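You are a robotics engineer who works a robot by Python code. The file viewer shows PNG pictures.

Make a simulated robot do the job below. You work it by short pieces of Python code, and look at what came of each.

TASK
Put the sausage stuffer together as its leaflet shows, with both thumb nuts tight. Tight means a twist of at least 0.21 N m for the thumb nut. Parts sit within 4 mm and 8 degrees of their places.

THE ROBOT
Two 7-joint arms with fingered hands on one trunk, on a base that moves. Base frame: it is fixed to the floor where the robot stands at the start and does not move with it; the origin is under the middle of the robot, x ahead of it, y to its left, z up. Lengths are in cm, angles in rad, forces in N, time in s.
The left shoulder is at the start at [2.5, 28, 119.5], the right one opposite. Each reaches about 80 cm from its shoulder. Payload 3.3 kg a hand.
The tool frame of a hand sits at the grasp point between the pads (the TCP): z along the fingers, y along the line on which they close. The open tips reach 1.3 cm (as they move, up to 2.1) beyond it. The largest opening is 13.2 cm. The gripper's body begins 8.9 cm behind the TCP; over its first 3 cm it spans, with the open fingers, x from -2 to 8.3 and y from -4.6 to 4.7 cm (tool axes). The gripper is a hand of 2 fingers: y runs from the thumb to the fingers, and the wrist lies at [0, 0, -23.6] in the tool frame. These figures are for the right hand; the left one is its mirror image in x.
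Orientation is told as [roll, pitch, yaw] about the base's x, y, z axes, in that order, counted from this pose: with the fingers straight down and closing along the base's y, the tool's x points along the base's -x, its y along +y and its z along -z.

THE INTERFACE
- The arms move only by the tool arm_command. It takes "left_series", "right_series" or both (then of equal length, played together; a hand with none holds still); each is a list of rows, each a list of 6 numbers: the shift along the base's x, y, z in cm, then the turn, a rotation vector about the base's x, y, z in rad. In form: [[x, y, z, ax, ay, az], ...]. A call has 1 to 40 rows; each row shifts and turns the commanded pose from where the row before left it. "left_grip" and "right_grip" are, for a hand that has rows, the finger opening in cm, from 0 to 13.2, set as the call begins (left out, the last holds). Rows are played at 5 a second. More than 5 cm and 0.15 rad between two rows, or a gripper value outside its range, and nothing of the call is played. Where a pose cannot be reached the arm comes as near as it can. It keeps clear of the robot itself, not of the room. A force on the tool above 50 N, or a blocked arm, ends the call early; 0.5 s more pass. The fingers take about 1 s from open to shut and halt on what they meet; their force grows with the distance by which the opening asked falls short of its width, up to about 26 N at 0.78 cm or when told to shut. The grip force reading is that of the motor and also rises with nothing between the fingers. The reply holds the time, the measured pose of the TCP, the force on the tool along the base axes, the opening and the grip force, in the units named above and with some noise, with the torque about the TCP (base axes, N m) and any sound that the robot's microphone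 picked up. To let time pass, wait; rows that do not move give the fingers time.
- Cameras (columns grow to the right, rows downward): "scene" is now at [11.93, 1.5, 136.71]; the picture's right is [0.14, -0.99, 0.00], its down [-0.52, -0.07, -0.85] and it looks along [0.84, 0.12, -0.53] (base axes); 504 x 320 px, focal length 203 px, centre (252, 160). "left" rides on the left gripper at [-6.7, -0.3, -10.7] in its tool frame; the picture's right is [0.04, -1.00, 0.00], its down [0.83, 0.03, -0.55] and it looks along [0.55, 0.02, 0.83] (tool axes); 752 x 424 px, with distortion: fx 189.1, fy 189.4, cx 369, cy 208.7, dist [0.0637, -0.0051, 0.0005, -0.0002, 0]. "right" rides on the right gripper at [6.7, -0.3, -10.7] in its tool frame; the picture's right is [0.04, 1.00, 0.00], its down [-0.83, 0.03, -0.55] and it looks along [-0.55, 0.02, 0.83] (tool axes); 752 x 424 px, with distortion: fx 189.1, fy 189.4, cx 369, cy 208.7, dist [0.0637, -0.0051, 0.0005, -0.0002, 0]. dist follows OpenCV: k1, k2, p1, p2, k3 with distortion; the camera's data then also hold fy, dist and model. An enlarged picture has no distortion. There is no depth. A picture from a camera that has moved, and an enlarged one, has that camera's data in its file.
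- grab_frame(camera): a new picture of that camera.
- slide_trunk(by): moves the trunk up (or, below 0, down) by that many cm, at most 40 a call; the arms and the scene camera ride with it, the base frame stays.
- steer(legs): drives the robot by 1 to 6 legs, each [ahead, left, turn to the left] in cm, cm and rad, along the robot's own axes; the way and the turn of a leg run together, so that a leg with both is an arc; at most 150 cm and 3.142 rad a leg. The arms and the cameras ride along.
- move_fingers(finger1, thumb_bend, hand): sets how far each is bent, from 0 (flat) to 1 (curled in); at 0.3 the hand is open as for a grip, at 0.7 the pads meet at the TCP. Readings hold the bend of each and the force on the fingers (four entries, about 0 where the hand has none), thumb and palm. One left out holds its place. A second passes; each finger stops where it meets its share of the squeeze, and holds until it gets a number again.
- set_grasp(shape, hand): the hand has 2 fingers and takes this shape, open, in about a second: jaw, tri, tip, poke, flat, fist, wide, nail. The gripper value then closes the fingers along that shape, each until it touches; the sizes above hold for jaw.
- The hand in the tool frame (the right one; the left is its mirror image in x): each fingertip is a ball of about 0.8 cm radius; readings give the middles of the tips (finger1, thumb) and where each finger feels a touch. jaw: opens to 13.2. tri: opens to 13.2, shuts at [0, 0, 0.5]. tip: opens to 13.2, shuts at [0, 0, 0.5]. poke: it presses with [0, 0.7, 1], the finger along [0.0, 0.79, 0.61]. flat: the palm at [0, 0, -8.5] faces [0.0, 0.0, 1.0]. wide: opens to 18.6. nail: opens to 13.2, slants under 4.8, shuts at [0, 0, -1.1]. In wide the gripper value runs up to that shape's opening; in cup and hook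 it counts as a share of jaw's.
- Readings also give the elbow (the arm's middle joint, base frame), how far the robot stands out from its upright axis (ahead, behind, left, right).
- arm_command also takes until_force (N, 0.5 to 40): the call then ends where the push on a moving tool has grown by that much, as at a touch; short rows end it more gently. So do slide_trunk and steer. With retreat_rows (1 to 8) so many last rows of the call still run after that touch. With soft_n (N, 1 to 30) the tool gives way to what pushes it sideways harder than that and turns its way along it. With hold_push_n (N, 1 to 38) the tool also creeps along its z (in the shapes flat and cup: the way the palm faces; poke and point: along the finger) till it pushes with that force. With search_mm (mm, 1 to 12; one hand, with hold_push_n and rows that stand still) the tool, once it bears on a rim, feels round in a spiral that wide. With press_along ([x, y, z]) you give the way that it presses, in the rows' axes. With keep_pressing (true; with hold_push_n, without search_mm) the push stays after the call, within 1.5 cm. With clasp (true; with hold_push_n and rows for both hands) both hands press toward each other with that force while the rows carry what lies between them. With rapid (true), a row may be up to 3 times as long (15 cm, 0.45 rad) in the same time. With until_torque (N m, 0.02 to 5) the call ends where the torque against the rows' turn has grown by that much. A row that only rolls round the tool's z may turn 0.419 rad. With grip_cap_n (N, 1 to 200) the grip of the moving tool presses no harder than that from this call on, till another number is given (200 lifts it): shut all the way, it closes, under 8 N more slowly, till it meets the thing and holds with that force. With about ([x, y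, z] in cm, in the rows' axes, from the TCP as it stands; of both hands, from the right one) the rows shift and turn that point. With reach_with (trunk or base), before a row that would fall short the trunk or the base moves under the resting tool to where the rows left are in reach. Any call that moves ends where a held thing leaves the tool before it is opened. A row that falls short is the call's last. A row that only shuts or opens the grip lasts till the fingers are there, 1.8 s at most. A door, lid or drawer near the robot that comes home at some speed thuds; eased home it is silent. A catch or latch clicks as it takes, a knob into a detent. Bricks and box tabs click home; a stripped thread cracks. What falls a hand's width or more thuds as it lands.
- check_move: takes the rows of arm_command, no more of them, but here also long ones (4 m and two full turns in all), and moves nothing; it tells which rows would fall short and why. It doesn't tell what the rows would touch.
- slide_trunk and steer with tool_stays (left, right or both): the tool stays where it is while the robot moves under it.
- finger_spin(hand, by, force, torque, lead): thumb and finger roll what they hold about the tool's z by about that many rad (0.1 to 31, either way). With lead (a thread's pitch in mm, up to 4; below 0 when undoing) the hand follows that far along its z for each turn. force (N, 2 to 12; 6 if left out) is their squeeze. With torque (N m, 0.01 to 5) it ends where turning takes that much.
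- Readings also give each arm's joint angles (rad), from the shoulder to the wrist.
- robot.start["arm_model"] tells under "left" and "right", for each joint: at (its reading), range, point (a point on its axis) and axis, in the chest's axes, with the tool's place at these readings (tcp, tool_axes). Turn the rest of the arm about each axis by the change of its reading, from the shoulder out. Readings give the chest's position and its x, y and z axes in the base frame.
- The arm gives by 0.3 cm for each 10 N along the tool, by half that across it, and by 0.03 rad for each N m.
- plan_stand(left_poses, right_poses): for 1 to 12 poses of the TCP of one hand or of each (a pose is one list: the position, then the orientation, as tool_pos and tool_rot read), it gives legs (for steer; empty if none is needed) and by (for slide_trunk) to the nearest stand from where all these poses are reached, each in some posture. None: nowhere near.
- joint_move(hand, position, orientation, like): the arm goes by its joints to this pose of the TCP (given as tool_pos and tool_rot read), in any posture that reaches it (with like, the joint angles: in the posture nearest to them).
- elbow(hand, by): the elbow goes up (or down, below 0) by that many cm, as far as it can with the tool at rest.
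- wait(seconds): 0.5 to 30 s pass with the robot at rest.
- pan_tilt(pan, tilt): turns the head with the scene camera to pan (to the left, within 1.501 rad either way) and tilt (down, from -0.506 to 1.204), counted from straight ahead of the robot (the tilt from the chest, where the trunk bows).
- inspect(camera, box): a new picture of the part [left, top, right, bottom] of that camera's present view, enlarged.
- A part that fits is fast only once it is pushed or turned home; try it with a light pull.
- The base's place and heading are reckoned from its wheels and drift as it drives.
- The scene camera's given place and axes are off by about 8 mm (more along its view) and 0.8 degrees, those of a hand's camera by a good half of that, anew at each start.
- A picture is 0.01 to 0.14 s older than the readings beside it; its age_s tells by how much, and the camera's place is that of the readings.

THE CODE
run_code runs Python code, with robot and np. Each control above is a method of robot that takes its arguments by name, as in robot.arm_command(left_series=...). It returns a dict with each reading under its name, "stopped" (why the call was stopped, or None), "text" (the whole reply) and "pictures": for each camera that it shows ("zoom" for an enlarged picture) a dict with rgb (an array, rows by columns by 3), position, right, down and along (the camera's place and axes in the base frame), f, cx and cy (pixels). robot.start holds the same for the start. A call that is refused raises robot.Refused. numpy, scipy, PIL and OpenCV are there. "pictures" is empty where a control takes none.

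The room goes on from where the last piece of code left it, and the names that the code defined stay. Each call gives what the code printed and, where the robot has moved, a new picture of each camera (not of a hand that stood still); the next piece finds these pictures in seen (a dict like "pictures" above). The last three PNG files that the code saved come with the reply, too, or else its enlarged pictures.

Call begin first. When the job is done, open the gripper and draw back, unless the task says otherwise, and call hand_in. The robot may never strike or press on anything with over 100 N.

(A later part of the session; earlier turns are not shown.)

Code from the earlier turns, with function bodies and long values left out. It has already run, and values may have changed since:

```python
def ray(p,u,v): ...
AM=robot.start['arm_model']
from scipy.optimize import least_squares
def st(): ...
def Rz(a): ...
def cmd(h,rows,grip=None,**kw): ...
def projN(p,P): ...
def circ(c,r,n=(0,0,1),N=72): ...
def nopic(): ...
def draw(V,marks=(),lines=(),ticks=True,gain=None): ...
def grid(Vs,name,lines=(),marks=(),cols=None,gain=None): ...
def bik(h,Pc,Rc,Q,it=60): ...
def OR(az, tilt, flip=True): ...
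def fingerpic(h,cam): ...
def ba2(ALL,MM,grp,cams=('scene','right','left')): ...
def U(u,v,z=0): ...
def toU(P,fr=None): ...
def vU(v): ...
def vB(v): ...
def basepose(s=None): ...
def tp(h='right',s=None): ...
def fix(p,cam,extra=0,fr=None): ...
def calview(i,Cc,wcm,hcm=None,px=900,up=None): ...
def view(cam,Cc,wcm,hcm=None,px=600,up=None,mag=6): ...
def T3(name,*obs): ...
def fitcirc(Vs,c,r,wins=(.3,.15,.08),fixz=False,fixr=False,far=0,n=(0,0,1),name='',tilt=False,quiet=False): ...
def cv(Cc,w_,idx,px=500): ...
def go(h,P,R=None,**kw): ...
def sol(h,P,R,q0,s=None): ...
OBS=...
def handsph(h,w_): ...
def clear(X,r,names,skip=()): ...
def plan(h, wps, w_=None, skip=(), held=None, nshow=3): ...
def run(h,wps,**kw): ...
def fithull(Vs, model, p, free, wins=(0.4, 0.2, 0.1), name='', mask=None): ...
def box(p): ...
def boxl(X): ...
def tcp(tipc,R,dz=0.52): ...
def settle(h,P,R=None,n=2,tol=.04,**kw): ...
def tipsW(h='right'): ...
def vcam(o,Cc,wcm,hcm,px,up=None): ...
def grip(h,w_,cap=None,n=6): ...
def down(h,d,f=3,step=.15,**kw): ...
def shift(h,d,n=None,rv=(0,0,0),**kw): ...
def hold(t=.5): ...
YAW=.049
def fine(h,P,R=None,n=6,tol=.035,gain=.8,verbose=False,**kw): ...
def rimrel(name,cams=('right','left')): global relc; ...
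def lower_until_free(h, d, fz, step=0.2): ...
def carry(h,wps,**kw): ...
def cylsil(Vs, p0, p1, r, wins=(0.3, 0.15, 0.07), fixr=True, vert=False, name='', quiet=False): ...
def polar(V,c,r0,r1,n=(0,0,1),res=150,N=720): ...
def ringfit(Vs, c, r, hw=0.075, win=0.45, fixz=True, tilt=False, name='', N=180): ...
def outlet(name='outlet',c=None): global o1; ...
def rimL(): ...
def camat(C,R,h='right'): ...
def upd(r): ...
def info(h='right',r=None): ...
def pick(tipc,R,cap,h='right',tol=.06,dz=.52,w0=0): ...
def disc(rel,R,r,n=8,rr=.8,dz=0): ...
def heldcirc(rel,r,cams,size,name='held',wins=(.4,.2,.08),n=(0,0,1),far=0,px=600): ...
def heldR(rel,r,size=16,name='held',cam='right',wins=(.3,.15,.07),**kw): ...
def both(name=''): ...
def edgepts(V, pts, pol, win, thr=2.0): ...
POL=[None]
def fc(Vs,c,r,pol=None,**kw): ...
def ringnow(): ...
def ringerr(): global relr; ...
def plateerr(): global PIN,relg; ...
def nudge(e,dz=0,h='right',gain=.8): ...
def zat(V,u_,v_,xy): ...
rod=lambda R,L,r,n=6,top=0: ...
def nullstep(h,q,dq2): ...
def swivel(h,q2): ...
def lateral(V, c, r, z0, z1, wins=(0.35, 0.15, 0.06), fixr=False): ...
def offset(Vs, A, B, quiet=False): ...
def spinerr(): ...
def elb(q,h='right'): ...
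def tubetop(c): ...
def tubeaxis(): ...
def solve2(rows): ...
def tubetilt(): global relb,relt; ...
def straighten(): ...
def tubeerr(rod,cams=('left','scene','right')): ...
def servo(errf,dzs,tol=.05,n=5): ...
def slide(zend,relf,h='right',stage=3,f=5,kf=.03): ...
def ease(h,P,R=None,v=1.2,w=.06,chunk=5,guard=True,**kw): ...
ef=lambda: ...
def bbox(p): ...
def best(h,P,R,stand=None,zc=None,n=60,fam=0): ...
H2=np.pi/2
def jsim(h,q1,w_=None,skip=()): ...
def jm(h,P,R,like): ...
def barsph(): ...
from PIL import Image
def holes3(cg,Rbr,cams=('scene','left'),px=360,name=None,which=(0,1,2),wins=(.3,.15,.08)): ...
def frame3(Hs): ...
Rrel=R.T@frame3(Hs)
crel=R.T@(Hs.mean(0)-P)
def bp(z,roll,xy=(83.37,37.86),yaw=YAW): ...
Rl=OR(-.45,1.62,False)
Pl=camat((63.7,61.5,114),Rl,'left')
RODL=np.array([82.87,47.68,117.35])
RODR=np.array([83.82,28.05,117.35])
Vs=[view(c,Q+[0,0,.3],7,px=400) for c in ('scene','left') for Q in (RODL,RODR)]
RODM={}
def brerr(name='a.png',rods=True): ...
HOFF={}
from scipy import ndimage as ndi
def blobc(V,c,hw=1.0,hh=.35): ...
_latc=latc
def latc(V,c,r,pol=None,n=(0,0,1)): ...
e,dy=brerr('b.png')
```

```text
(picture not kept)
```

```python
P,R=tp('right');Rbr=R@Rrel;cg=P+R@crel;ims=[]
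for k,Q,y in (('L',RODL,9.82),('R',RODR,-9.82)):
    V=view('scene',Q+[0,0,-.4],6,px=560);hc,hr=latc(V,cg+Rbr@[0,y,0]+HOFF[(k,'scene')],.5)
    n,a,rr,sd=lateral(V,Q,.4,114.15,114.9);print(k,hc,(hc-Q)[:2]@n,a-Q[:2]@n,V['position'],V['right'],V['down'])
    n3=np.r_[n,0];ims.append(draw(V,(),[circ(hc,hr)]+[np.array([hc+s*.4*n3,hc+s*.4*n3-[0,0,6]]) for s in (1,-1)]))
Image.fromarray(np.hstack(ims)).save('a.png');nopic()
```

```text
L [ 83.04  47.55 119.38] -0.1836468158890418 -0.18261313913290156 [ 38.5   26.97 159.97] [ 0.42 -0.91  0.  ] [-0.6  -0.28 -0.75]
R [ 84.17  27.96 119.43] -0.10179435334487619 -0.17473731759462652 [ 38.5   26.97 159.97] [ 0.02 -1.    0.  ] [-0.69 -0.02 -0.73]
at 848 s; pictures: a.png, none.png
```

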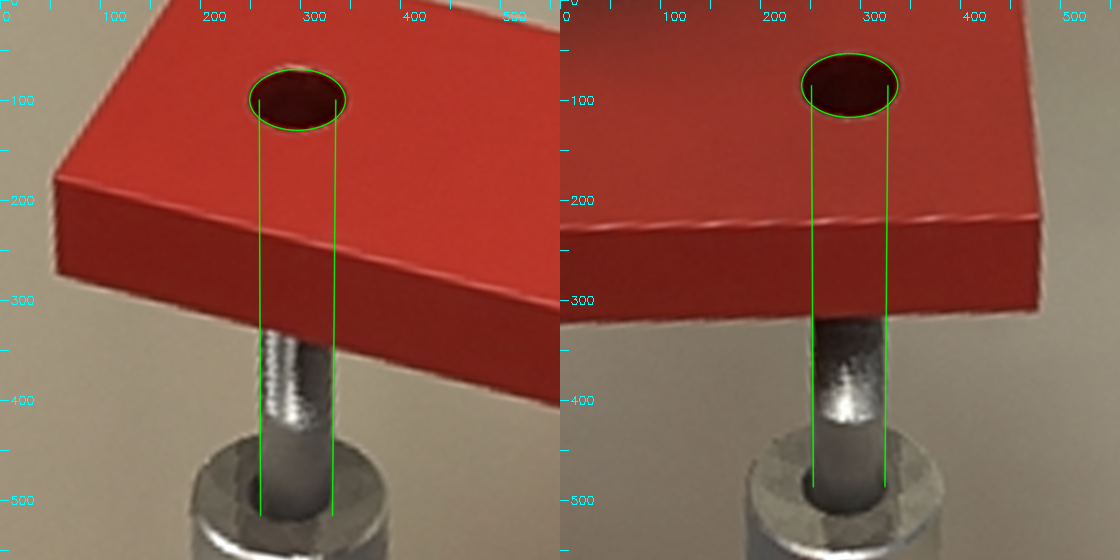

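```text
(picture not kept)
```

```python
def mk(k,Q,s): 
    d=Q[:2]-np.array([38.5,26.97]);d/=np.linalg.norm(d);n=np.array([-d[1],d[0]]);RODM[(k,'scene')]=(n,Q[:2]@n+s,.4,0)
mk('L',RODL,-.183);mk('R',RODR,-.11)
cmd('right',[np.r_[vB([-.03,0,-.15]),0,0,-.004]]*2+[[0]*6]*2,until_force=3)
e,dy=brerr('b.png',rods=False);info()
```

```text
L [-0.01 -0.01]  scene 0.002 (hole r 0.50 z 119.08 rod r 0.40 sd 0.00) left -0.013 (hole r 0.49 z 117.62 rod r 0.39 sd 0.01)
R [-0.03 -0.02]  scene -0.022 (hole r 0.50 z 119.15 rod r 0.40 sd 0.00) left -0.037 (hole r 0.49 z 117.68 rod r 0.39 sd 0.00)
need [-0.02 -0.01] yaw -0.0008
r P [ 83.55  37.64 119.27] az -1.527 tilt 0.592 yr -0.001 F [-0.7  0.2 -3. ] M [-0.02  0.03  0.04] w 3.80 g 24.6 q [ 1.4  0.5 -1.2  1.2 -1.2 -0.  -0.5]
at 849 s; pictures: scene, right, b.png, none.png
```

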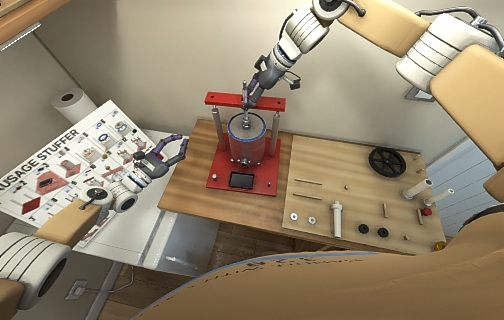

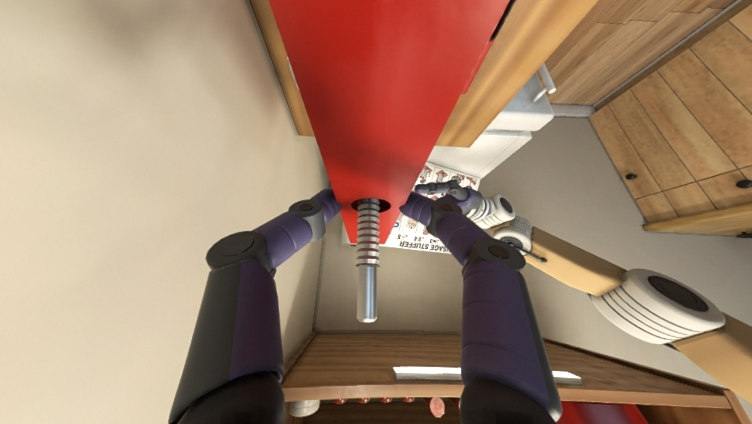

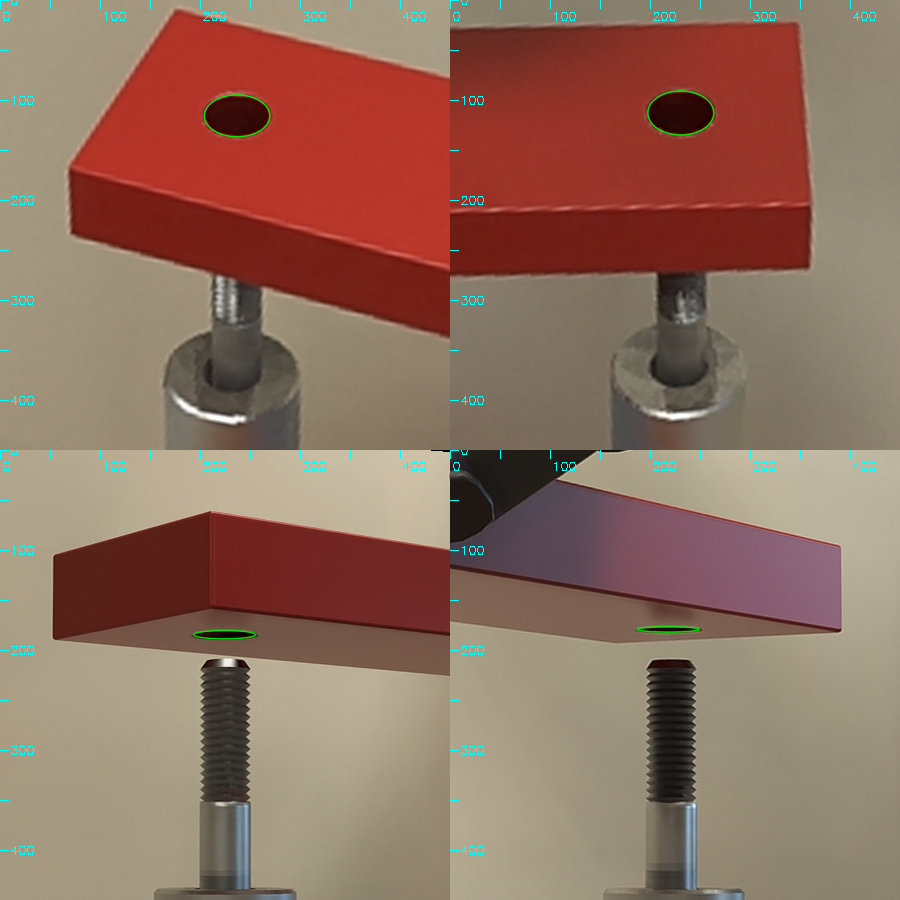

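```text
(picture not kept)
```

```python
for d in (1.2,1.2):
    r=down('right',d,f=3,step=.15);hold(.5);info()
    if r['stopped']: break
Vs=[view(c,Q+[0,0,-1.5],7,px=400) for c in ('scene','left') for Q in (RODL,RODR)]
grid(Vs,'a.png',cols=2);nopic()
```

```text
r P [ 83.54  37.58 118.04] az -1.528 tilt 0.593 yr -0.002 F [-0.6 -0.4 -3.5] M [ 0.01 -0.02  0.01] w 3.80 g 24.0 q [ 1.3  0.5 -1.2  1.2 -1.2 -0.  -0.5]
r P [ 83.59  37.6  116.87] az -1.528 tilt 0.593 yr -0.002 F [-0.7 -1.2 -3.4] M [-0.02  0.03  0.02] w 3.80 g 24.3 q [ 1.3  0.5 -1.2  1.2 -1.2 -0.  -0.6]
at 854 s; pictures: scene, right, a.png, none.png
```

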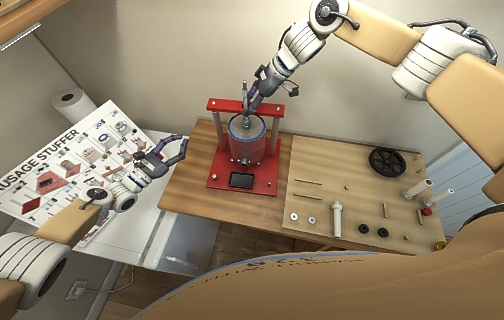

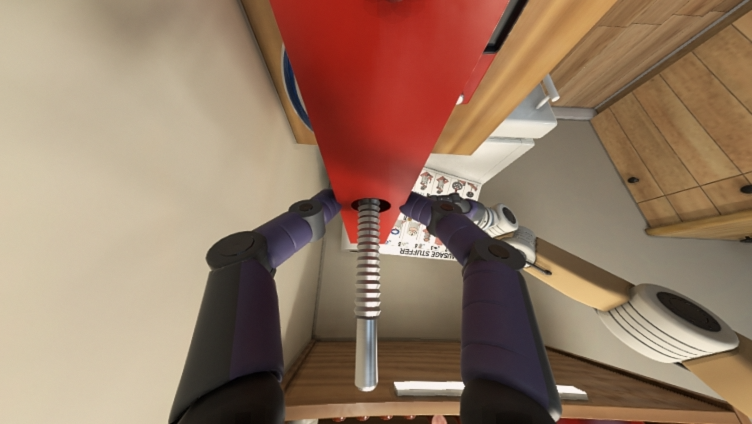

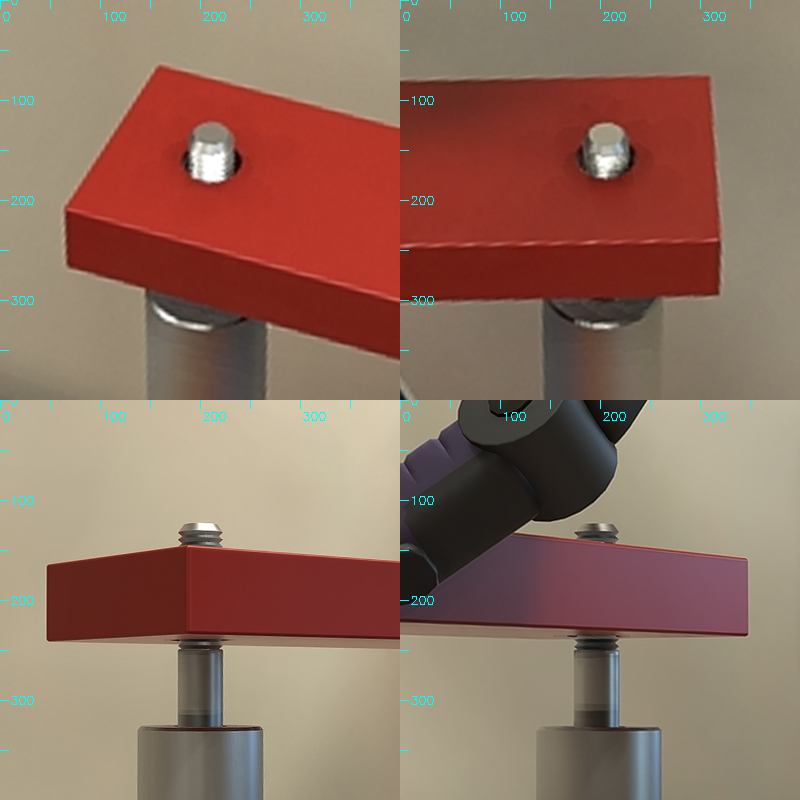

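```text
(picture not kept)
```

```python
r=down('right',1.9,f=4.5,step=.15);hold(.5);info()
Vs=[view(c,Q+[0,0,-2],7,px=400) for c in ('left',) for Q in (RODL,RODR)]
grid(Vs,'a.png',cols=2);nopic()
```

```text
>> t=856.9 stopped in row 13 (right hand): the force on the tool changed by as much as was asked; the commanded pose now lies on the row's line, as far along as the tool got
r P [ 83.68  37.54 115.39] az -1.527 tilt 0.593 yr -0.001 F [-0.9 -0.4 -1. ] M [-0.   -0.02  0.  ] w 3.80 g 24.1 q [ 1.3  0.5 -1.2  1.2 -1.2 -0.  -0.6]
at 857 s; pictures: scene, right, a.png, none.png
```

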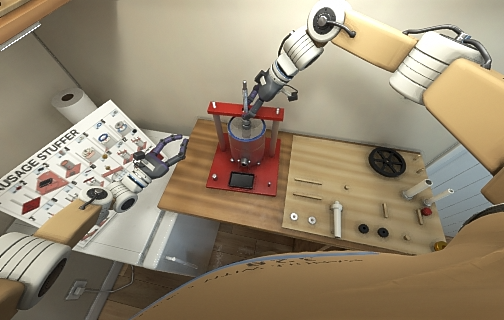

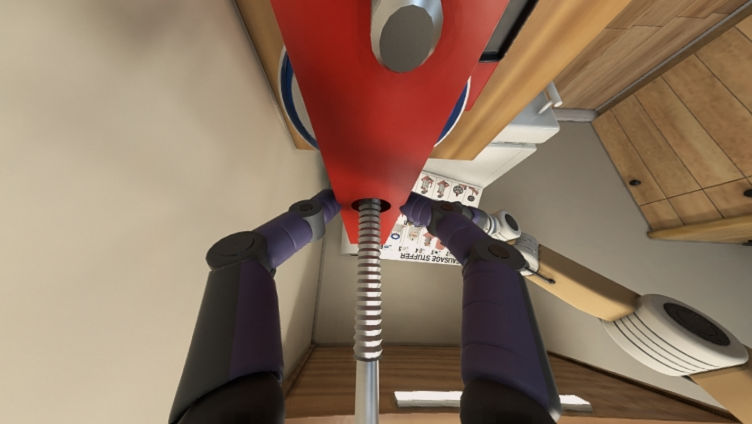

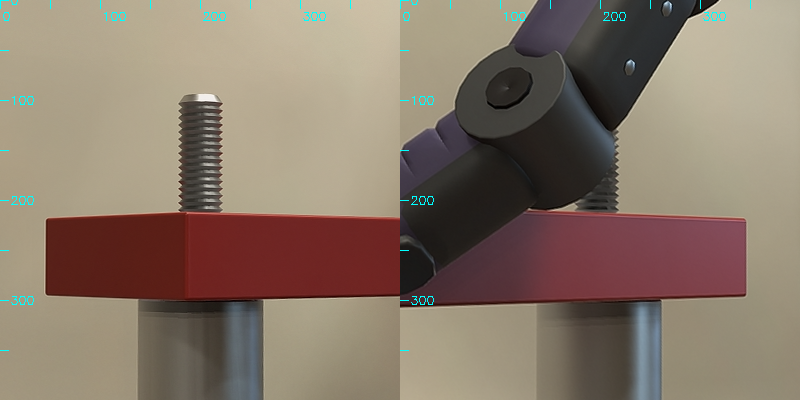

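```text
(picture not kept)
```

```python
down('right',.1,f=4);grip('right',6.5,None,6);info()
P,R=tp('right')
carry('right',[(P+[0,-1,3],R),(P+[-1,-8,7],R)],v=1.0,until_force=4)
Vs=[view('scene',[83.35,37.86,113],30,px=600),view('left',[83.35,37.86,110],30,px=600)]
grid(Vs,'a.png');nopic()
```

```text
r P [ 83.6   37.52 115.22] az -1.528 tilt 0.596 yr -0.001 F [ 0.5 -0.8  0.7] M [-0.   -0.01 -0.01] w 6.44 g 0.0 q [ 1.3  0.5 -1.2  1.2 -1.2 -0.  -0.6]
r P [ 82.52  29.58 122.21] az -1.528 tilt 0.596 yr -0.001 F [-0.1  0.3 -0.3] M [ 0.04  0.01 -0.02] w 6.44 g 0.1 q [ 1.4  0.8 -1.2  1.5 -1.3  0.1 -0.4]
at 867 s; pictures: scene, right, a.png, none.png
```

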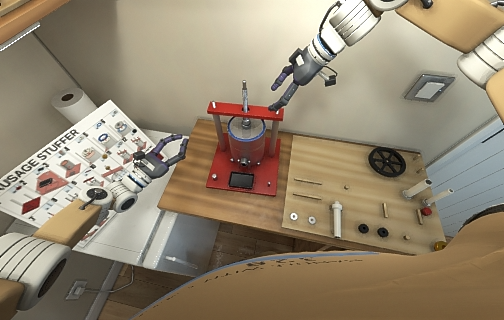

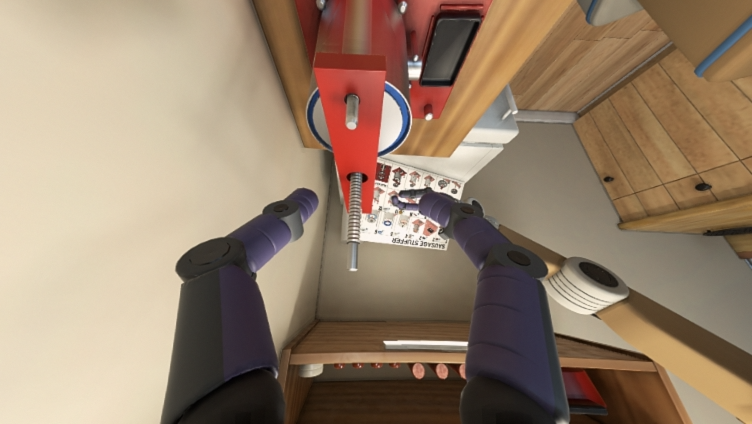

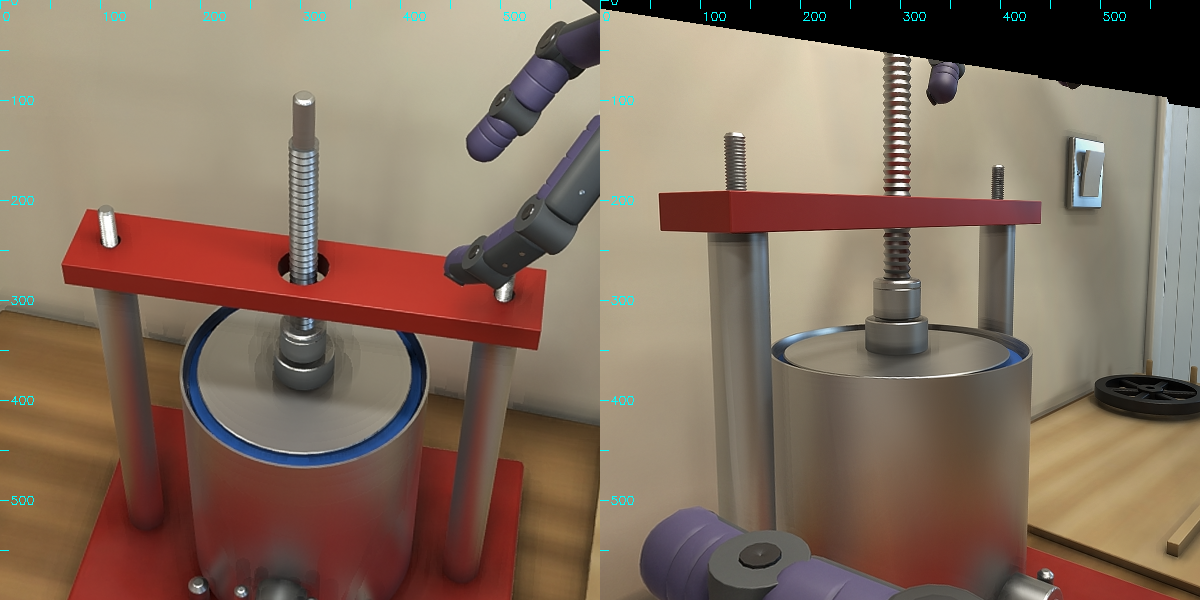

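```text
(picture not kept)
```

```python
OBS['bridgeM']=(83.4,37.87,2.3,115.2)
for i,y in enumerate((-9.6,-6,-3,3,6,9.6)): OBS['bridge%d'%i]=(83.35-y*YAW,37.86+y,2.4,115.2)
V=view('scene',[83.35,37.8,115.2],5,px=500);V2=view('right',[83.35,37.8,115.2],5,px=500)
hc,hr=fc([V,V2],[83.5,37.7,115.2],1.25,None,name='hole')
sp=cylsil([V,V2],np.array([83.4,37.8,115.6]),np.array([83.4,37.8,117]),.68,vert=True,name='spindle',fixr=False)
Vb=view('scene',[59.3,-28.1,92.3],8,px=500)
grid([V,V2,Vb],'a.png',lines=[circ(hc,hr),circ(np.r_[sp[0][:2],115.2],.7)]);nopic()
q0=np.array(st()['right_joint angles'])
for flip in (False,True):
  for tl in (.6,.8):
    print(flip,tl,[(az,best('right',[59.3,-28.1,93.4],OR(az,tl,flip),fam=1 if flip else 0)) for az in (-1.2,-.6,0,.6,1.2)])
```

```text
hole         [ 83.3   37.66 115.36] r 1.257 med 0.009 n 196 
spindle    [ 83.38  37.69 115.6 ] [ 83.38  37.69 117.  ] r 0.674 med 0.007 n 38
False 0.6 [(-1.2, '0.72 [ 0.2  1.4 -1.7  1.8 -0.3 -1.   1.9]'), (-0.6, '0.64 [-0.5  1.3 -1.4  1.7  0.8 -0.8  0.7]'), (0, '0.45 [-0.7  0.1  1.3  1.4 -1.  -0.2 -1.3]'), (0.6, '0.40 [-0.7  1.1 -1.2  0.9  1.1  0.3  0.1]'), (1.2, '0.46 [-0.7  1.1 -0.7  0.6  0.3  1.1 -0.8]')]
False 0.8 [(-1.2, '0.73 [-0.1  1.2 -1.3  1.7 -0.5 -1.3  2. ]'), (-0.6, '0.36 [-0.8  1.  -1.   1.6  1.1 -0.7  0.2]'), (0, '0.47 [-0.7  0.1  1.4  1.2 -1.   0.  -1.5]'), (0.6, '0.40 [-0.7  0.8  0.3  0.4 -0.9  1.  -1.6]'), (1.2, '-1.00 [-0.1  0.7  2.2  0.4 -0.  -1.8  2. ]')]
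True 0.6 [(-1.2, '0.42 [-0.7  0.   0.7  1.8  0.2 -1.   2.5]'), (-0.6, '0.36 [-0.8 -0.   1.   1.7 -0.4 -0.5  2.3]'), (0, '0.45 [-0.7  0.1  1.3  1.4 -1.  -0.2  1.8]'), (0.6, '0.32 [-0.8  0.6  0.9  0.8 -1.1  0.3  1.4]'), (1.2, '0.44 [-0.7  1.1 -0.4  0.6 -0.3  1.1  1.8]')]
True 0.8 [(-1.2, '0.40 [-0.6 -0.   0.5  1.7  0.7 -0.8  2.3]'), (-0.6, '0.31 [-0.8 -0.1  0.8  1.7 -0.  -0.3  2.3]'), (0, '0.47 [-0.7  0.1  1.4  1.2 -1.   0.   1.6]'), (0.6, '0.40 [-0.7  0.8  0.3  0.4 -0.9  1.   1.5]'), (1.2, '-1.00 [ 2.6  2.1  2.5  0.4 -0.   1.4  2. ]')]
at 867 s; pictures: a.png, none.png
```

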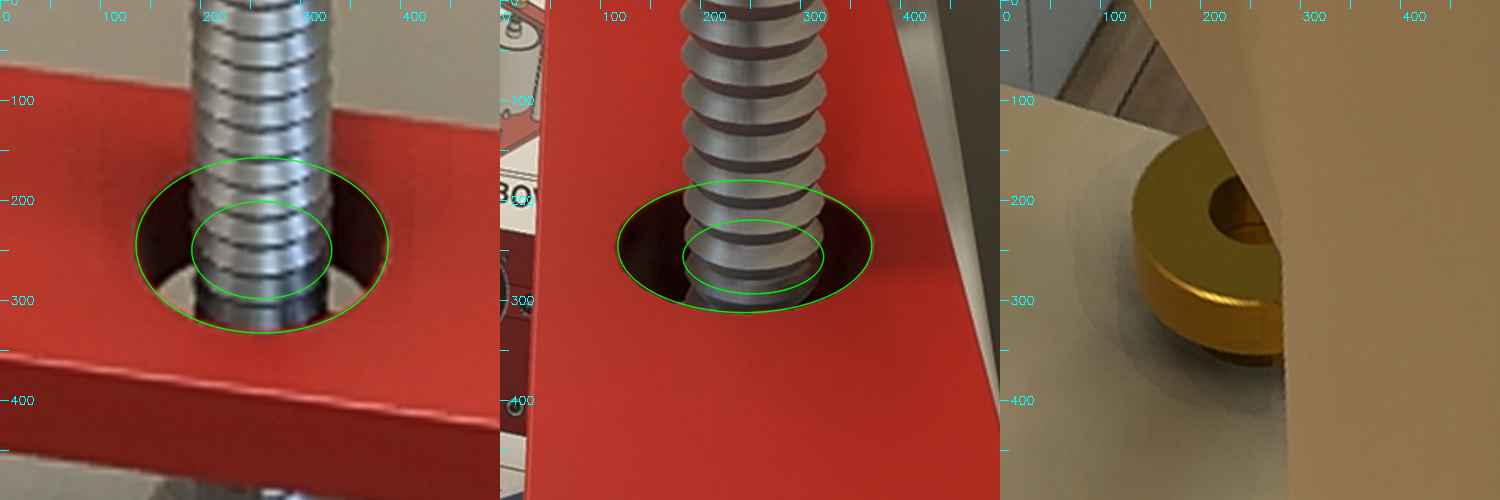

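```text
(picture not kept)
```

```python
r=upd(robot.pan_tilt(pan=-1.3,tilt=.7));p=robot.grab_frame(camera='scene')['pictures']['scene']
Image.fromarray(p['rgb']).resize((1008,640)).save('a.png')
upd(robot.pan_tilt(pan=-.3,tilt=1.0))
for az in (1.2,.8,.3,-.3,-.8):
    Rk=OR(az,.6,False);print(az)
    plan('right',[([76,8,120],OR(H2,.6,False)),([66,-12,110],OR((H2+az)/2,.6,False)),([59.3,-28,102],Rk),([59.3,-28.3,93.2],Rk)],nshow=2,skip=('bush',))
    q,e,m,pts=sol('right',np.array([59.3,-28.3,93.2]),Rk,np.array([0,1.2,-1.2,1.2,0,0,0]));print('  elbow',pts[3].round(0),pts[5].round(0))
```

```text
1.2
 -> [ 76.   8. 120.] margin 0.37 [ 1.2  1.6 -1.3  2.1 -1.   0.3 -0.5] rodR-tip 3.6; bridge0-tip 5.4
 -> [ 66. -12. 110.] margin 0.40 [ 0.2  2.  -1.6  1.9  0.2  0.5 -0.8] shelf-j5 7.9; nozB-j2 11.7
 -> [ 59.3 -28.  102. ] margin 0.12 [-0.9  1.3 -1.2  0.7  1.3  0.7 -0.1] nozS-j2 8.1; nozB-j2 8.3
 -> [ 59.3 -28.3  93.2] margin 0.24 [-0.6  1.  -0.8  0.4  0.5  1.2 -0.6] table-tip 1.1; cap-tip 6.3
  check: right hand would fall short: row 14, 15 (row 14: joint 3 at its end (1 is at the shoulder); short by 3.1 cm and 0.0 rad; another posture of the arm reaches the last pose; with reach_with the robot looks for a place from which the rows are in reach)
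  elbow [ 48. -23. 131.] [ 54. -41. 113.]
0.8
 -> [ 76.   8. 120.] margin 0.37 [ 1.2  1.6 -1.3  2.1 -1.   0.3 -0.5] rodR-tip 3.6; bridge0-tip 5.4
 -> [ 66. -12. 110.] margin 0.36 [ 0.1  2.  -1.7  2.   0.5  0.4 -0.6] shelf-j5 7.9; nozB-j2 11.4
 -> [ 59.3 -28.  102. ] margin 0.07 [-0.8  1.4 -1.6  1.1  1.4  0.2  0.1] nozB-tip 8.5; nozS-j2 8.7
 -> [ 59.3 -28.3  93.2] margin 0.12 [-0.7  1.  -1.1  0.6  1.   0.6 -0. ] table-tip 1.1; cap-tip 7.5
  check: every row is in reach
  elbow [ 46. -24. 132.] [ 50. -38. 113.]
0.3
 -> [ 76.   8. 120.] margin 0.37 [ 1.2  1.6 -1.3  2.1 -1.   0.3 -0.5] rodR-tip 3.6; bridge0-tip 5.4
 -> [ 66. -12. 110.] margin 0.30 [-0.   2.  -1.7  2.1  0.7  0.2 -0.5] shelf-j5 7.9; nozB-tip 11.1
 -> [ 59.3 -28.  102. ] margin 0.09 [-0.7  1.4 -1.7  1.5  1.4 -0.1  0.1] nozB-tip 9.0; nozS-tip 9.4
 -> [ 59.3 -28.3  93.2] margin 0.13 [-0.6  1.2 -1.5  1.1  1.1 -0.   0.2] table-tip 1.1; cap-tip 9.5
  check: right hand would fall short: row 15 (row 15: joint 2, 3 at its end (1 is at the shoulder); short by 3.1 cm and 0.0 rad; another posture of the arm reaches the last pose; with reach_with the robot looks for a place from which the rows are in reach)
  elbow [ 50. -25. 135.] [ 47. -32. 113.]
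-0.3
 -> [ 76.   8. 120.] margin 0.37 [ 1.2  1.6 -1.3  2.1 -1.   0.3 -0.5] rodR-tip 3.6; bridge0-tip 5.4
 -> [ 66. -12. 110.] margin 0.21 [-0.1  1.9 -1.7  2.2  0.9 -0.1 -0.4] shelf-j5 8.0; nozB-tip 11.0
 -> [ 59.3 -28.  102. ] margin 0.13 [-0.5  1.5 -1.7  1.9  1.3 -0.6  0.3] nozB-tip 9.9; table-tip 9.9
 -> [ 59.3 -28.3  93.2] margin 0.22 [-0.5  1.3 -1.5  1.5  1.  -0.6  0.5] table-tip 1.1; cap-tip 8.6
  check: right hand would fall short: row 13, 14, 15 (row 13: joint 2, 3 at its end (1 is at the shoulder); short by 3.6 cm and 0.175 rad; another posture of the arm reaches the last pose; with reach_with the robot looks for a place from which the rows are in reach)
  elbow [ 52. -25. 137.] [ 47. -24. 113.]
-0.8
 -> [ 76.   8. 120.] margin 0.37 [ 1.2  1.6 -1.3  2.1 -1.   0.3 -0.5] rodR-tip 3.6; bridge0-tip 5.4
 -> [ 66. -12. 110.] margin 0.13 [-0.1  1.9 -1.8  2.3  1.  -0.3 -0.3] shelf-j5 8.0; nozB-tip 11.2
 -> [ 59.3 -28.  102. ] margin 0.13 [-0.4  1.6 -1.6  2.1  0.9 -0.9  0.8] table-tip 9.9; nozS-tip 10.6
 -> [ 59.3 -28.3  93.2] margin 0.48 [-0.3  1.3 -1.5  1.7  0.6 -0.9  0.9] table-tip 1.1; cap-tip 6.8
  check: right hand would fall short: row 12, 13, 14, 15, 16 (row 12: joint 2, 3 at its end (1 is at the shoulder); short by 1.0 cm and 0.052 rad; another posture of the arm reaches the last pose; with reach_with the robot looks for a place from which the rows are in reach)
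  elbow [ 55. -24. 138.] [ 50. -19. 113.]
at 870 s; pictures: scene, a.png
```

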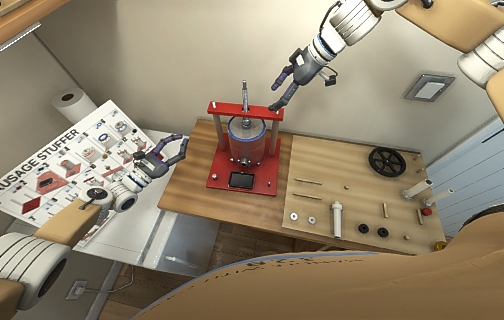

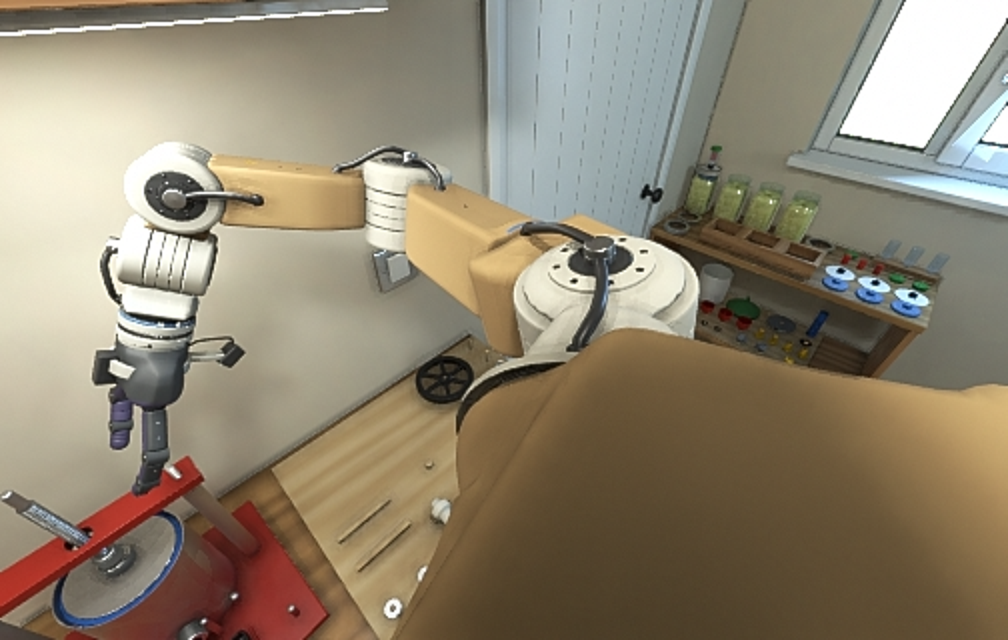

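```python
for flip in (False,True):
  for tl in (.75,.9):
    print('flip',flip,'tilt',tl)
    for az in (1.0,1.3,1.6):
        print('   place',az,best('right',[83.35,37.7,128.3],OR(az,tl,flip),fam=1 if flip else -1),best('right',[83.35,37.7,116.5],OR(az,tl,flip),fam=1 if flip else -1))
    for az in (-1.5,-1.2,-.9,-.5,0,.5):
        print('   pick',az,best('right',[59.3,-28.1,93.4],OR(az,tl,flip),fam=1 if flip else 0),best('right',[59.3,-28.1,103],OR(az,tl,flip),fam=1 if flip else 0))
print(np.array(AM['right']['range']).round(2).tolist())
```

```text
flip False tilt 0.75
   place 1.0 -1.00 [ 0.7 -0.2 -0.1  1.8  0.5 -1.9 -2.3] 0.39 [ 0.9  0.5 -0.9  1.7 -1.1 -0.7 -0. ]
   place 1.3 -1.00 [ 0.8 -0.4  0.3  1.7  0.2 -2.  -2.6] 0.66 [ 1.2  0.7 -1.3  1.6 -0.8 -0.2 -0.1]
   place 1.6 0.51 [ 1.7  0.7 -1.5  1.4 -1.   0.3 -0.2] 0.61 [ 1.3  0.6 -1.4  1.3 -0.9  0.1 -0.5]
   pick -1.5 0.49 [-0.7  0.4  0.   1.6  1.  -1.3 -0.3] 0.37 [-0.8  0.4  0.7  2.1 -0.9 -1.6  1. ]
   pick -1.2 0.76 [ 0.1  1.3 -1.5  1.8 -0.5 -1.2  2. ] 0.38 [-0.8  0.   0.5  2.1  0.9 -1.1 -1.1]
   pick -0.9 0.75 [-0.1  1.2 -1.8  1.7  0.7 -1.2  1. ] 0.16 [-0.7  1.4 -1.2  2.1  1.3 -1.1  0.4]
   pick -0.5 0.37 [-0.7  1.1 -1.2  1.5  1.1 -0.7  0.3] 0.21 [ 0.5  0.2  2.3  2.   1.1 -1.8  2.2]
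   pick 0 0.47 [-0.7  0.1  1.4  1.3 -1.  -0.  -1.4] 0.31 [-0.8  0.   1.4  1.7 -1.1 -0.1 -1.1]
   pick 0.5 0.36 [-0.8  0.9 -0.9  0.6  1.1  0.6  0.1] 0.11 [-1.   0.4  1.2  1.2 -1.2  0.3 -1.5]
flip False tilt 0.9
   place 1.0 -1.00 [ 0.6 -0.3 -0.   1.9  0.5 -1.7 -2.5] 0.73 [ 0.8  0.7 -0.9  1.8 -0.7 -0.7 -0.2]
   place 1.3 0.52 [ 1.3  0.8 -1.1  1.7 -0.9 -0.2 -0. ] 0.87 [ 1.1  0.8 -1.3  1.6 -0.6 -0.2 -0.2]
   place 1.6 0.71 [ 1.6  0.8 -1.5  1.5 -0.8  0.3 -0.2] 0.89 [ 1.3  0.7 -1.5  1.4 -0.6  0.2 -0.4]
   pick -1.5 0.52 [-0.6  0.8 -0.5  1.6  0.9 -1.5  0.2] 0.28 [-0.9  0.6  0.4  2.  -0.7 -1.7  1.1]
   pick -1.2 0.62 [-0.5  1.  -0.9  1.6  0.8 -1.4  0.6] 0.43 [-0.2  1.4 -1.5  2.1  0.9 -1.6  0.8]
   pick -0.9 0.48 [ 0.1  1.1 -2.1  1.6  1.  -1.4  0.9] 0.38 [ 0.4  1.3 -2.   2.1 -1.  -1.6  2.5]
   pick -0.5 0.30 [-0.9 -0.1  0.8  1.6 -0.  -0.  -0.9] 0.06 [ 0.5  0.4  2.5  1.9  1.1 -1.9  1.9]
   pick 0 0.46 [-0.7  0.1  1.3  1.1 -1.   0.2 -1.6] 0.34 [-0.8 -0.   1.5  1.6 -1.1  0.1 -1.2]
   pick 0.5 0.40 [-0.7  0.7 -0.3  0.4  0.7  1.1 -0.3] 0.10 [-1.   0.5  1.1  1.  -1.2  0.6 -1.6]
flip True tilt 0.75
   place 1.0 -1.00 [ 0.7 -0.1 -0.2  1.8  0.7 -1.9  0.7] 0.09 [ 0.6  0.2 -0.2  1.6 -1.4 -1.1  2.7]
   place 1.3 -1.00 [ 0.8 -0.2  0.   1.7  0.7 -2.   0.3] 0.28 [ 0.9  0.5 -0.7  1.5 -1.2 -0.5  2.7]
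   place 1.6 0.25 [ 1.5  0.6 -1.1  1.3 -1.2  0.1  2.8] 0.40 [ 1.2  0.6 -1.1  1.3 -1.1  0.   2.5]
   pick -1.5 0.41 [-0.4  0.   0.5  1.6  1.1 -0.9  2.1] 0.03 [-0.9  0.9 -0.2  2.   1.4 -1.7  3. ]
   pick -1.2 0.35 [-0.6 -0.   0.6  1.7  0.6 -0.8  2.3] 0.38 [-0.8  0.   0.5  2.1  0.9 -1.1  2. ]
   pick -0.9 0.36 [-0.8 -0.   0.6  1.8  0.2 -0.6  2.4] 0.19 [-1.  -0.1  0.7  2.1  0.1 -0.9  2.5]
   pick -0.5 0.33 [-0.8 -0.1  0.9  1.6 -0.3 -0.3  2.2] -1.00 [ 0.6  0.3  2.3  2.   0.9 -1.8 -0.9]
   pick 0 0.45 [-0.7  0.1  1.4  1.2 -1.  -0.1  1.7] 0.32 [-0.8  0.   1.5  1.7 -1.1 -0.1  2.1]
   pick 0.5 0.35 [-0.8  0.6  0.8  0.6 -1.1  0.6  1.4] 0.13 [-1.   0.4  1.2  1.2 -1.3  0.3  1.7]
flip True tilt 0.9
   place 1.0 -1.00 [ 0.6 -0.2 -0.2  1.9  0.9 -1.8  0.5] 0.45 [ 0.5  0.3 -0.2  1.7 -1.  -0.9  2.5]
   place 1.3 0.02 [ 1.1  0.6 -0.7  1.7 -1.3 -0.3  3. ] 0.43 [ 0.7  0.5 -0.5  1.6 -1.  -0.4  2.6]
   place 1.6 0.32 [ 1.3  0.7 -1.   1.4 -1.1  0.1  2.7] 0.54 [ 1.   0.7 -1.   1.3 -0.9  0.1  2.5]
   pick -1.5 0.33 [-0.3 -0.1  0.6  1.5  1.1 -0.7  2. ] -1.00 [ 0.7 -0.3  2.   2.   0.3 -0.5  1. ]
   pick -1.2 0.49 [-0.7  0.1  0.2  1.6  1.  -0.7  2.4] -1.00 [ 2.6  1.7  2.1  2.1  0.7 -1.6 -2.2]
   pick -0.9 0.37 [-0.8 -0.   0.5  1.7  0.5 -0.4  2.3] 0.17 [-1.  -0.   0.5  2.1  0.5 -0.7  2.3]
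   pick -0.5 0.29 [-0.9 -0.1  0.7  1.6 -0.  -0.   2.2] 0.00 [-1.2  1.1 -0.8  1.9  1.5 -0.6  3. ]
   pick 0 0.47 [-0.7  0.1  1.4  1.1 -1.   0.2  1.6] 0.36 [-0.8 -0.   1.5  1.6 -1.1  0.1  1.9]
   pick 0.5 0.39 [-0.8  0.7  0.3  0.5 -0.7  1.1  1.7] 0.12 [-1.   0.5  1.1  1.  -1.2  0.6  1.5]
[[-1.15, 2.97], [-0.4, 2.57], [-2.57, 2.57], [0.03, 2.51], [-1.47, 1.47], [-2.01, 2.01], [-3.0, 3.0]]
at 870 s; pictures: none, as the robot has not moved
```

```python
Rk=OR(-1.1,.9,False)
Ph=np.array([59.3,-28.1,93.4])-Rk[:,2]*3+[0,0,4]
wp=[([80,14,120],OR(H2,.7,False)),([77,0,110],OR(1.3,.5,False)),([73,-8,106],OR(.2,.3,False)),([66,-16,104],OR(-.8,.55,False)),(Ph,Rk)]
plan('right',wp+[([59.3,-28.1,93.4],Rk)],nshow=3,skip=('bush',))
```

```text
-> [ 80.  14. 120.] margin 0.37 [ 1.3  1.4 -1.4  1.9 -0.9  0.3 -0.5] rodR-tip 3.7; bridge0-tip 5.3; shelf-j5 5.6
 -> [ 77.   0. 110.] margin 0.54 [ 0.6  1.7 -1.2  2.  -0.6  0.2 -0.5] shelf-j5 9.6; wall-j1 10.4; bridge0-tip 12.5
 -> [ 73.  -8. 106.] margin 0.30 [ 0.3  1.8 -1.1  2.2 -0.5 -0.5  0.6] nozB-j2 8.7; shelf-elbow 11.9; noz-tip 12.2
 -> [ 66. -16. 104.] margin 0.17 [ 0.1  1.5 -1.1  2.3 -1.2 -1.2  2.2] nozB-tip 7.8; shelf-elbow 11.8; table-tip 11.9
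 -> [ 58.23 -26.01  99.26] margin -1.00 [-0.2  1.3 -1.2  2.  -0.2 -1.6  1.7] table-tip 7.3; nozB-tip 8.5; cap-tip 9.6
 -> [ 59.3 -28.1  93.4] margin 0.44 [-0.1  1.2 -1.5  1.7  0.  -1.4  1.6] table-tip 1.4; cap-tip 6.1; nozS-tip 9.7
  check: right hand would fall short: row 18, 19, 20 (row 18: joint 5, 7 at its end (1 is at the shoulder); short by 4.4 cm and 0.157 rad; another posture of the arm reaches the last pose; with reach_with the robot looks for a place from which the rows are in reach)
at 870 s; pictures: scene
```

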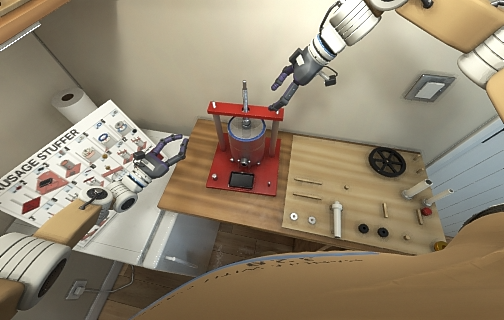

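```python
def bestq(h,P,R,n=80,cond=None,zc=None,stand=None,seed=0):
    stand=basepose() if stand is None else stand;zc=zc or st()['chest position'][2]
    Cc=Rz(stand[2]);cp=np.array([stand[0],stand[1],zc])+Cc@[0.4,0,0];rs=np.random.RandomState(seed)
    Q=np.array([.3,.8,-1.0,1.6,.0,-.4,0])+rs.randn(n,7)*[.7,.4,.7,.3,.7,.6,1.4];rg=np.array(AM[h]['range']);Q=np.clip(Q,rg[:,0],rg[:,1])
    Q,e,m,pts=bik(h,np.tile(Cc.T@(np.array(P)-cp),(n,1)),np.tile(Cc.T@R,(n,1,1)),Q)
    ok=(e<.2)&(Q[:,1]>.1)&(abs(Q[:,5])<1.35)
    if cond is not None: ok&=cond(Q)
    m=np.where(ok,m,-1);j=m.argmax();return m[j],Q[j]
for tl in (.8,.9):
  for az in (-.9,-.7,-.5,-.2,.2,.6):
    o=[bestq('right',[59.3,-28.1,z],OR(az,tl,False),cond=lambda Q:Q[:,2]<0) for z in (93.4,98)]
    print(tl,az,[('%.2f'%m,q.round(1).tolist()) for m,q in o])
for zc in (136,):
  for az in (-.7,-.2,.2,.6):
    o=[bestq('right',[59.3,-28.1,z],OR(az,.9,False),cond=lambda Q:Q[:,2]<0,zc=zc) for z in (93.4,98)]
    print(zc,az,[('%.2f'%m,q.round(1).tolist()) for m,q in o])
```

```text
0.8 -0.9 [('0.65', [0.0, 1.2, -1.9, 1.7, 0.8, -1.2, 1.0]), ('0.28', [-0.8, 1.2, -0.9, 1.9, 1.2, -1.1, 0.3])]
0.8 -0.7 [('0.39', [-0.8, 1.0, -1.0, 1.6, 1.1, -0.8, 0.3]), ('0.18', [-0.8, 1.2, -1.1, 1.8, 1.3, -0.9, 0.2])]
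0.8 -0.5 [('0.35', [-0.8, 1.0, -1.0, 1.5, 1.1, -0.6, 0.2]), ('0.14', [-0.8, 1.2, -1.2, 1.7, 1.3, -0.7, 0.2])]
0.8 -0.2 [('0.31', [-0.8, 1.0, -1.0, 1.3, 1.1, -0.3, 0.2]), ('0.11', [-0.8, 1.2, -1.3, 1.5, 1.4, -0.5, 0.1])]
0.8 0.2 [('0.31', [-0.8, 0.9, -1.0, 0.9, 1.2, 0.1, 0.2]), ('0.18', [-1.0, 1.1, -1.1, 1.2, 1.3, -0.0, 0.1])]
0.8 0.6 [('0.40', [-0.7, 0.7, -0.5, 0.4, 0.9, 1.0, -0.1]), ('0.23', [-0.9, 0.9, -0.8, 0.7, 1.2, 0.6, 0.1])]
0.9 -0.9 [('0.40', [0.0, 1.1, -2.0, 1.6, 1.1, -1.3, 0.8]), ('0.19', [-1.0, 0.8, -0.5, 1.8, 1.3, -0.9, -0.2])]
0.9 -0.7 [('0.30', [-0.8, 0.8, -0.7, 1.5, 1.1, -0.7, -0.0]), ('0.18', [-1.0, 0.9, -0.7, 1.7, 1.3, -0.8, -0.1])]
0.9 -0.5 [('0.29', [-0.9, 0.9, -0.8, 1.4, 1.2, -0.5, 0.0]), ('0.15', [-1.0, 1.0, -0.8, 1.6, 1.3, -0.6, -0.0])]
0.9 -0.2 [('0.28', [-0.9, 0.9, -0.9, 1.2, 1.2, -0.2, 0.1]), ('0.14', [-1.0, 1.0, -1.0, 1.4, 1.3, -0.3, 0.0])]
0.9 0.2 [('0.32', [-0.8, 0.7, -0.8, 0.7, 1.1, 0.4, 0.1]), ('0.17', [-1.0, 1.0, -0.9, 1.0, 1.3, 0.1, 0.1])]
0.9 0.6 [('0.40', [-0.8, 0.7, -0.1, 0.5, 0.3, 1.2, -0.7]), ('0.32', [-0.8, 0.7, -0.4, 0.4, 1.1, 1.1, 0.0])]
136 -0.7 [('-1.00', [0.7, 0.5, 2.6, 2.0, 1.2, -1.8, 1.8]), ('-1.00', [0.7, 0.3, 2.3, 2.2, 1.1, -1.8, 2.2])]
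136 -0.2 [('-1.00', [0.4, 0.3, 2.4, 1.8, 0.9, -2.0, 2.1]), ('-1.00', [1.6, 1.9, 2.6, 1.9, 1.5, -0.3, -0.1])]
136 0.2 [('-1.00', [2.0, 2.0, 2.2, 1.3, 1.5, 0.0, 0.1]), ('-1.00', [1.6, 1.9, 2.5, 1.5, 1.5, 0.0, 0.0])]
136 0.6 [('0.05', [-1.1, 1.0, -0.7, 0.8, 1.4, 0.6, 0.2]), ('0.02', [1.6, 2.5, -2.4, 1.4, -0.4, 0.9, -1.0])]
at 870 s; pictures: none, as the robot has not moved
```

```python
carry('right',[([80,14,121],OR(H2,.7,False)),([77,0,114],OR(1.3,.6,False))],v=2,w=.08)
Rk=OR(-.9,.8,False);Ph=np.array([59.3,-28.1,93.4])-Rk[:,2]*2+[0,0,3]
qh,e,m,pts=sol('right',Ph,Rk,np.array([0,1.2,-1.9,1.7,.8,-1.2,1.]));print(qh,e,m)
jsim('right',qh,skip=())
```

```text
r P [ 76.98  -0.09 114.08] az -1.841 tilt 0.591 yr 0.000 F [0.1 0.4 0.4] M [ 0.01  0.02 -0.03] w 6.44 g 0.0 q [ 0.9  1.8 -1.4  2.  -0.6  0.3 -0.5]
[-0.27  1.17 -1.67  1.85  1.47 -1.23  0.26] 0.7440431658504602 0.0
  joint path: bush-tip 2.6; nozB-tip 2.8; table-tip 4.9; cap-tip 5.3 min q2 1.17
at 879 s; pictures: scene, right
```

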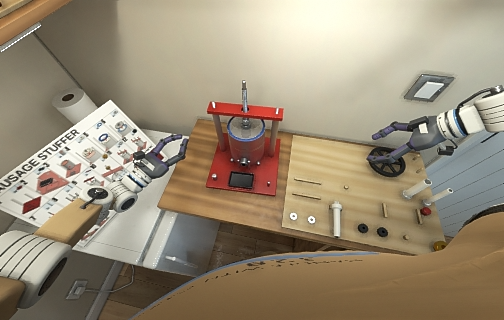

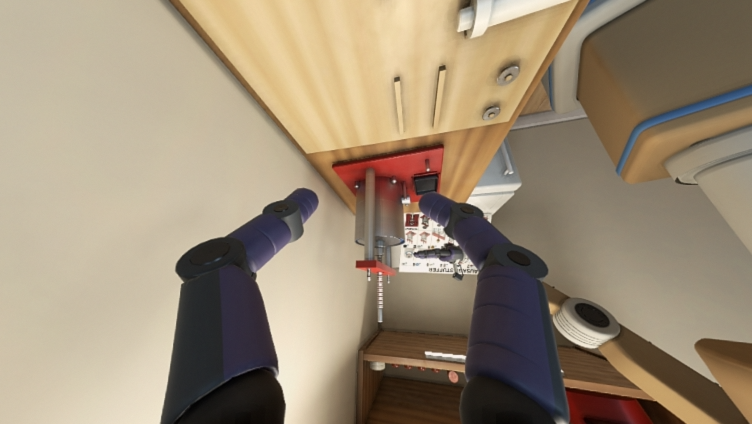

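```python
def mm(h,Ps,R,stand,zc=None,cond=None):
    o=[bestq(h,P,R,n=40,cond=cond or (lambda Q:Q[:,2]<0.3),stand=stand,zc=zc) for P in Ps];j=np.argmin([m for m,q in o]);return o[j]
for stand in ((26.5,22.8,.05),(28,24,.2),(26,20,.2),(24,22.6,.5)):
    print(stand)
    print('  bush',[(az,'%.2f'%mm('right',[[59.3,-28.1,93.4],[59.3,-28.1,102]],OR(az,.8,False),stand)[0]) for az in (-.6,-.2,.2,.6,1)])
    print('  top ',[(az,'%.2f'%mm('right',[[83.35,37.7,116.5],[83.35,37.7,128.3]],OR(az,.8,False),stand)[0]) for az in (.4,.7,1,1.3,1.6)])
    print('  cap ',[(az,'%.2f'%mm('right',[[71.3,-27,92],[71.3,-27,104]],OR(az,.8,False),stand)[0]) for az in (-.6,-.2,.2,.6,1)])
    print('  wheel',[(az,'%.2f'%mm('right',[[89,-16.4,93],[89,-16.4,104]],OR(az,.8,False),stand)[0]) for az in (-.6,-.2,.2,.6,1)])
```

```text
(26.5, 22.8, 0.05)
  bush [(-0.6, '0.52'), (-0.2, '0.60'), (0.2, '0.80'), (0.6, '1.01'), (1, '0.37')]
  top  [(0.4, '-1.00'), (0.7, '-1.00'), (1, '-1.00'), (1.3, '-1.00'), (1.6, '-1.00')]
  cap  [(-0.6, '0.74'), (-0.2, '0.79'), (0.2, '0.96'), (0.6, '0.21'), (1, '-1.00')]
  wheel [(-0.6, '-1.00'), (-0.2, '-1.00'), (0.2, '-1.00'), (0.6, '-1.00'), (1, '-1.00')]
(28, 24, 0.2)
  bush [(-0.6, '0.48'), (-0.2, '0.48'), (0.2, '0.51'), (0.6, '0.58'), (1, '0.47')]
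  top  [(0.4, '-1.00'), (0.7, '-1.00'), (1, '0.56'), (1.3, '0.53'), (1.6, '-1.00')]
  cap  [(-0.6, '0.59'), (-0.2, '0.67'), (0.2, '0.88'), (0.6, '0.57'), (1, '-1.00')]
  wheel [(-0.6, '0.71'), (-0.2, '0.84'), (0.2, '0.63'), (0.6, '-1.00'), (1, '-1.00')]
(26, 20, 0.2)
  bush [(-0.6, '0.43'), (-0.2, '0.52'), (0.2, '0.61'), (0.6, '0.73'), (1, '0.80')]
  top  [(0.4, '-1.00'), (0.7, '-1.00'), (1, '-1.00'), (1.3, '-1.00'), (1.6, '-1.00')]
  cap  [(-0.6, '0.60'), (-0.2, '0.63'), (0.2, '0.80'), (0.6, '0.78'), (1, '-1.00')]
  wheel [(-0.6, '0.49'), (-0.2, '0.74'), (0.2, '0.58'), (0.6, '-1.00'), (1, '-1.00')]
(24, 22.6, 0.5)
  bush [(-0.6, '0.14'), (-0.2, '0.06'), (0.2, '0.06'), (0.6, '0.08'), (1, '-1.00')]
  top  [(0.4, '0.26'), (0.7, '0.43'), (1, '0.60'), (1.3, '0.69'), (1.6, '0.72')]
  cap  [(-0.6, '0.55'), (-0.2, '0.61'), (0.2, '0.45'), (0.6, '0.35'), (1, '-1.00')]
  wheel [(-0.6, '0.94'), (-0.2, '0.96'), (0.2, '0.84'), (0.6, '-1.00'), (1, '-1.00')]
at 879 s; pictures: none, as the robot has not moved
```

```python
print(basepose())
r=upd(robot.steer(legs=[[-1.0,0.8,-.27]],tool_stays='left'));print(r['stopped'],basepose());info('left');info('right')
upd(robot.pan_tilt(pan=-.1,tilt=1.0))
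```

```text
[28.76 25.51  0.5 ]
None [27.72 25.7   0.22]
l P [ 73.71  56.6  108.02] az -0.453 tilt 1.620 yr 0.001 F [ 0.7  0.5 -0.2] M [ 0.    0.   -0.04] w 0.98 g 0.1 q [ 0.2  0.3 -0.2  1.  -0.6  0.6  1.7]
r P [ 66.98 -11.8  113.97] az -2.112 tilt 0.593 yr 0.002 F [-0.  -0.1  0.1] M [-0.02 -0.01 -0.02] w 6.44 g 0.0 q [ 0.9  1.8 -1.4  2.  -0.6  0.3 -0.5]
at 883 s; pictures: scene, right
```

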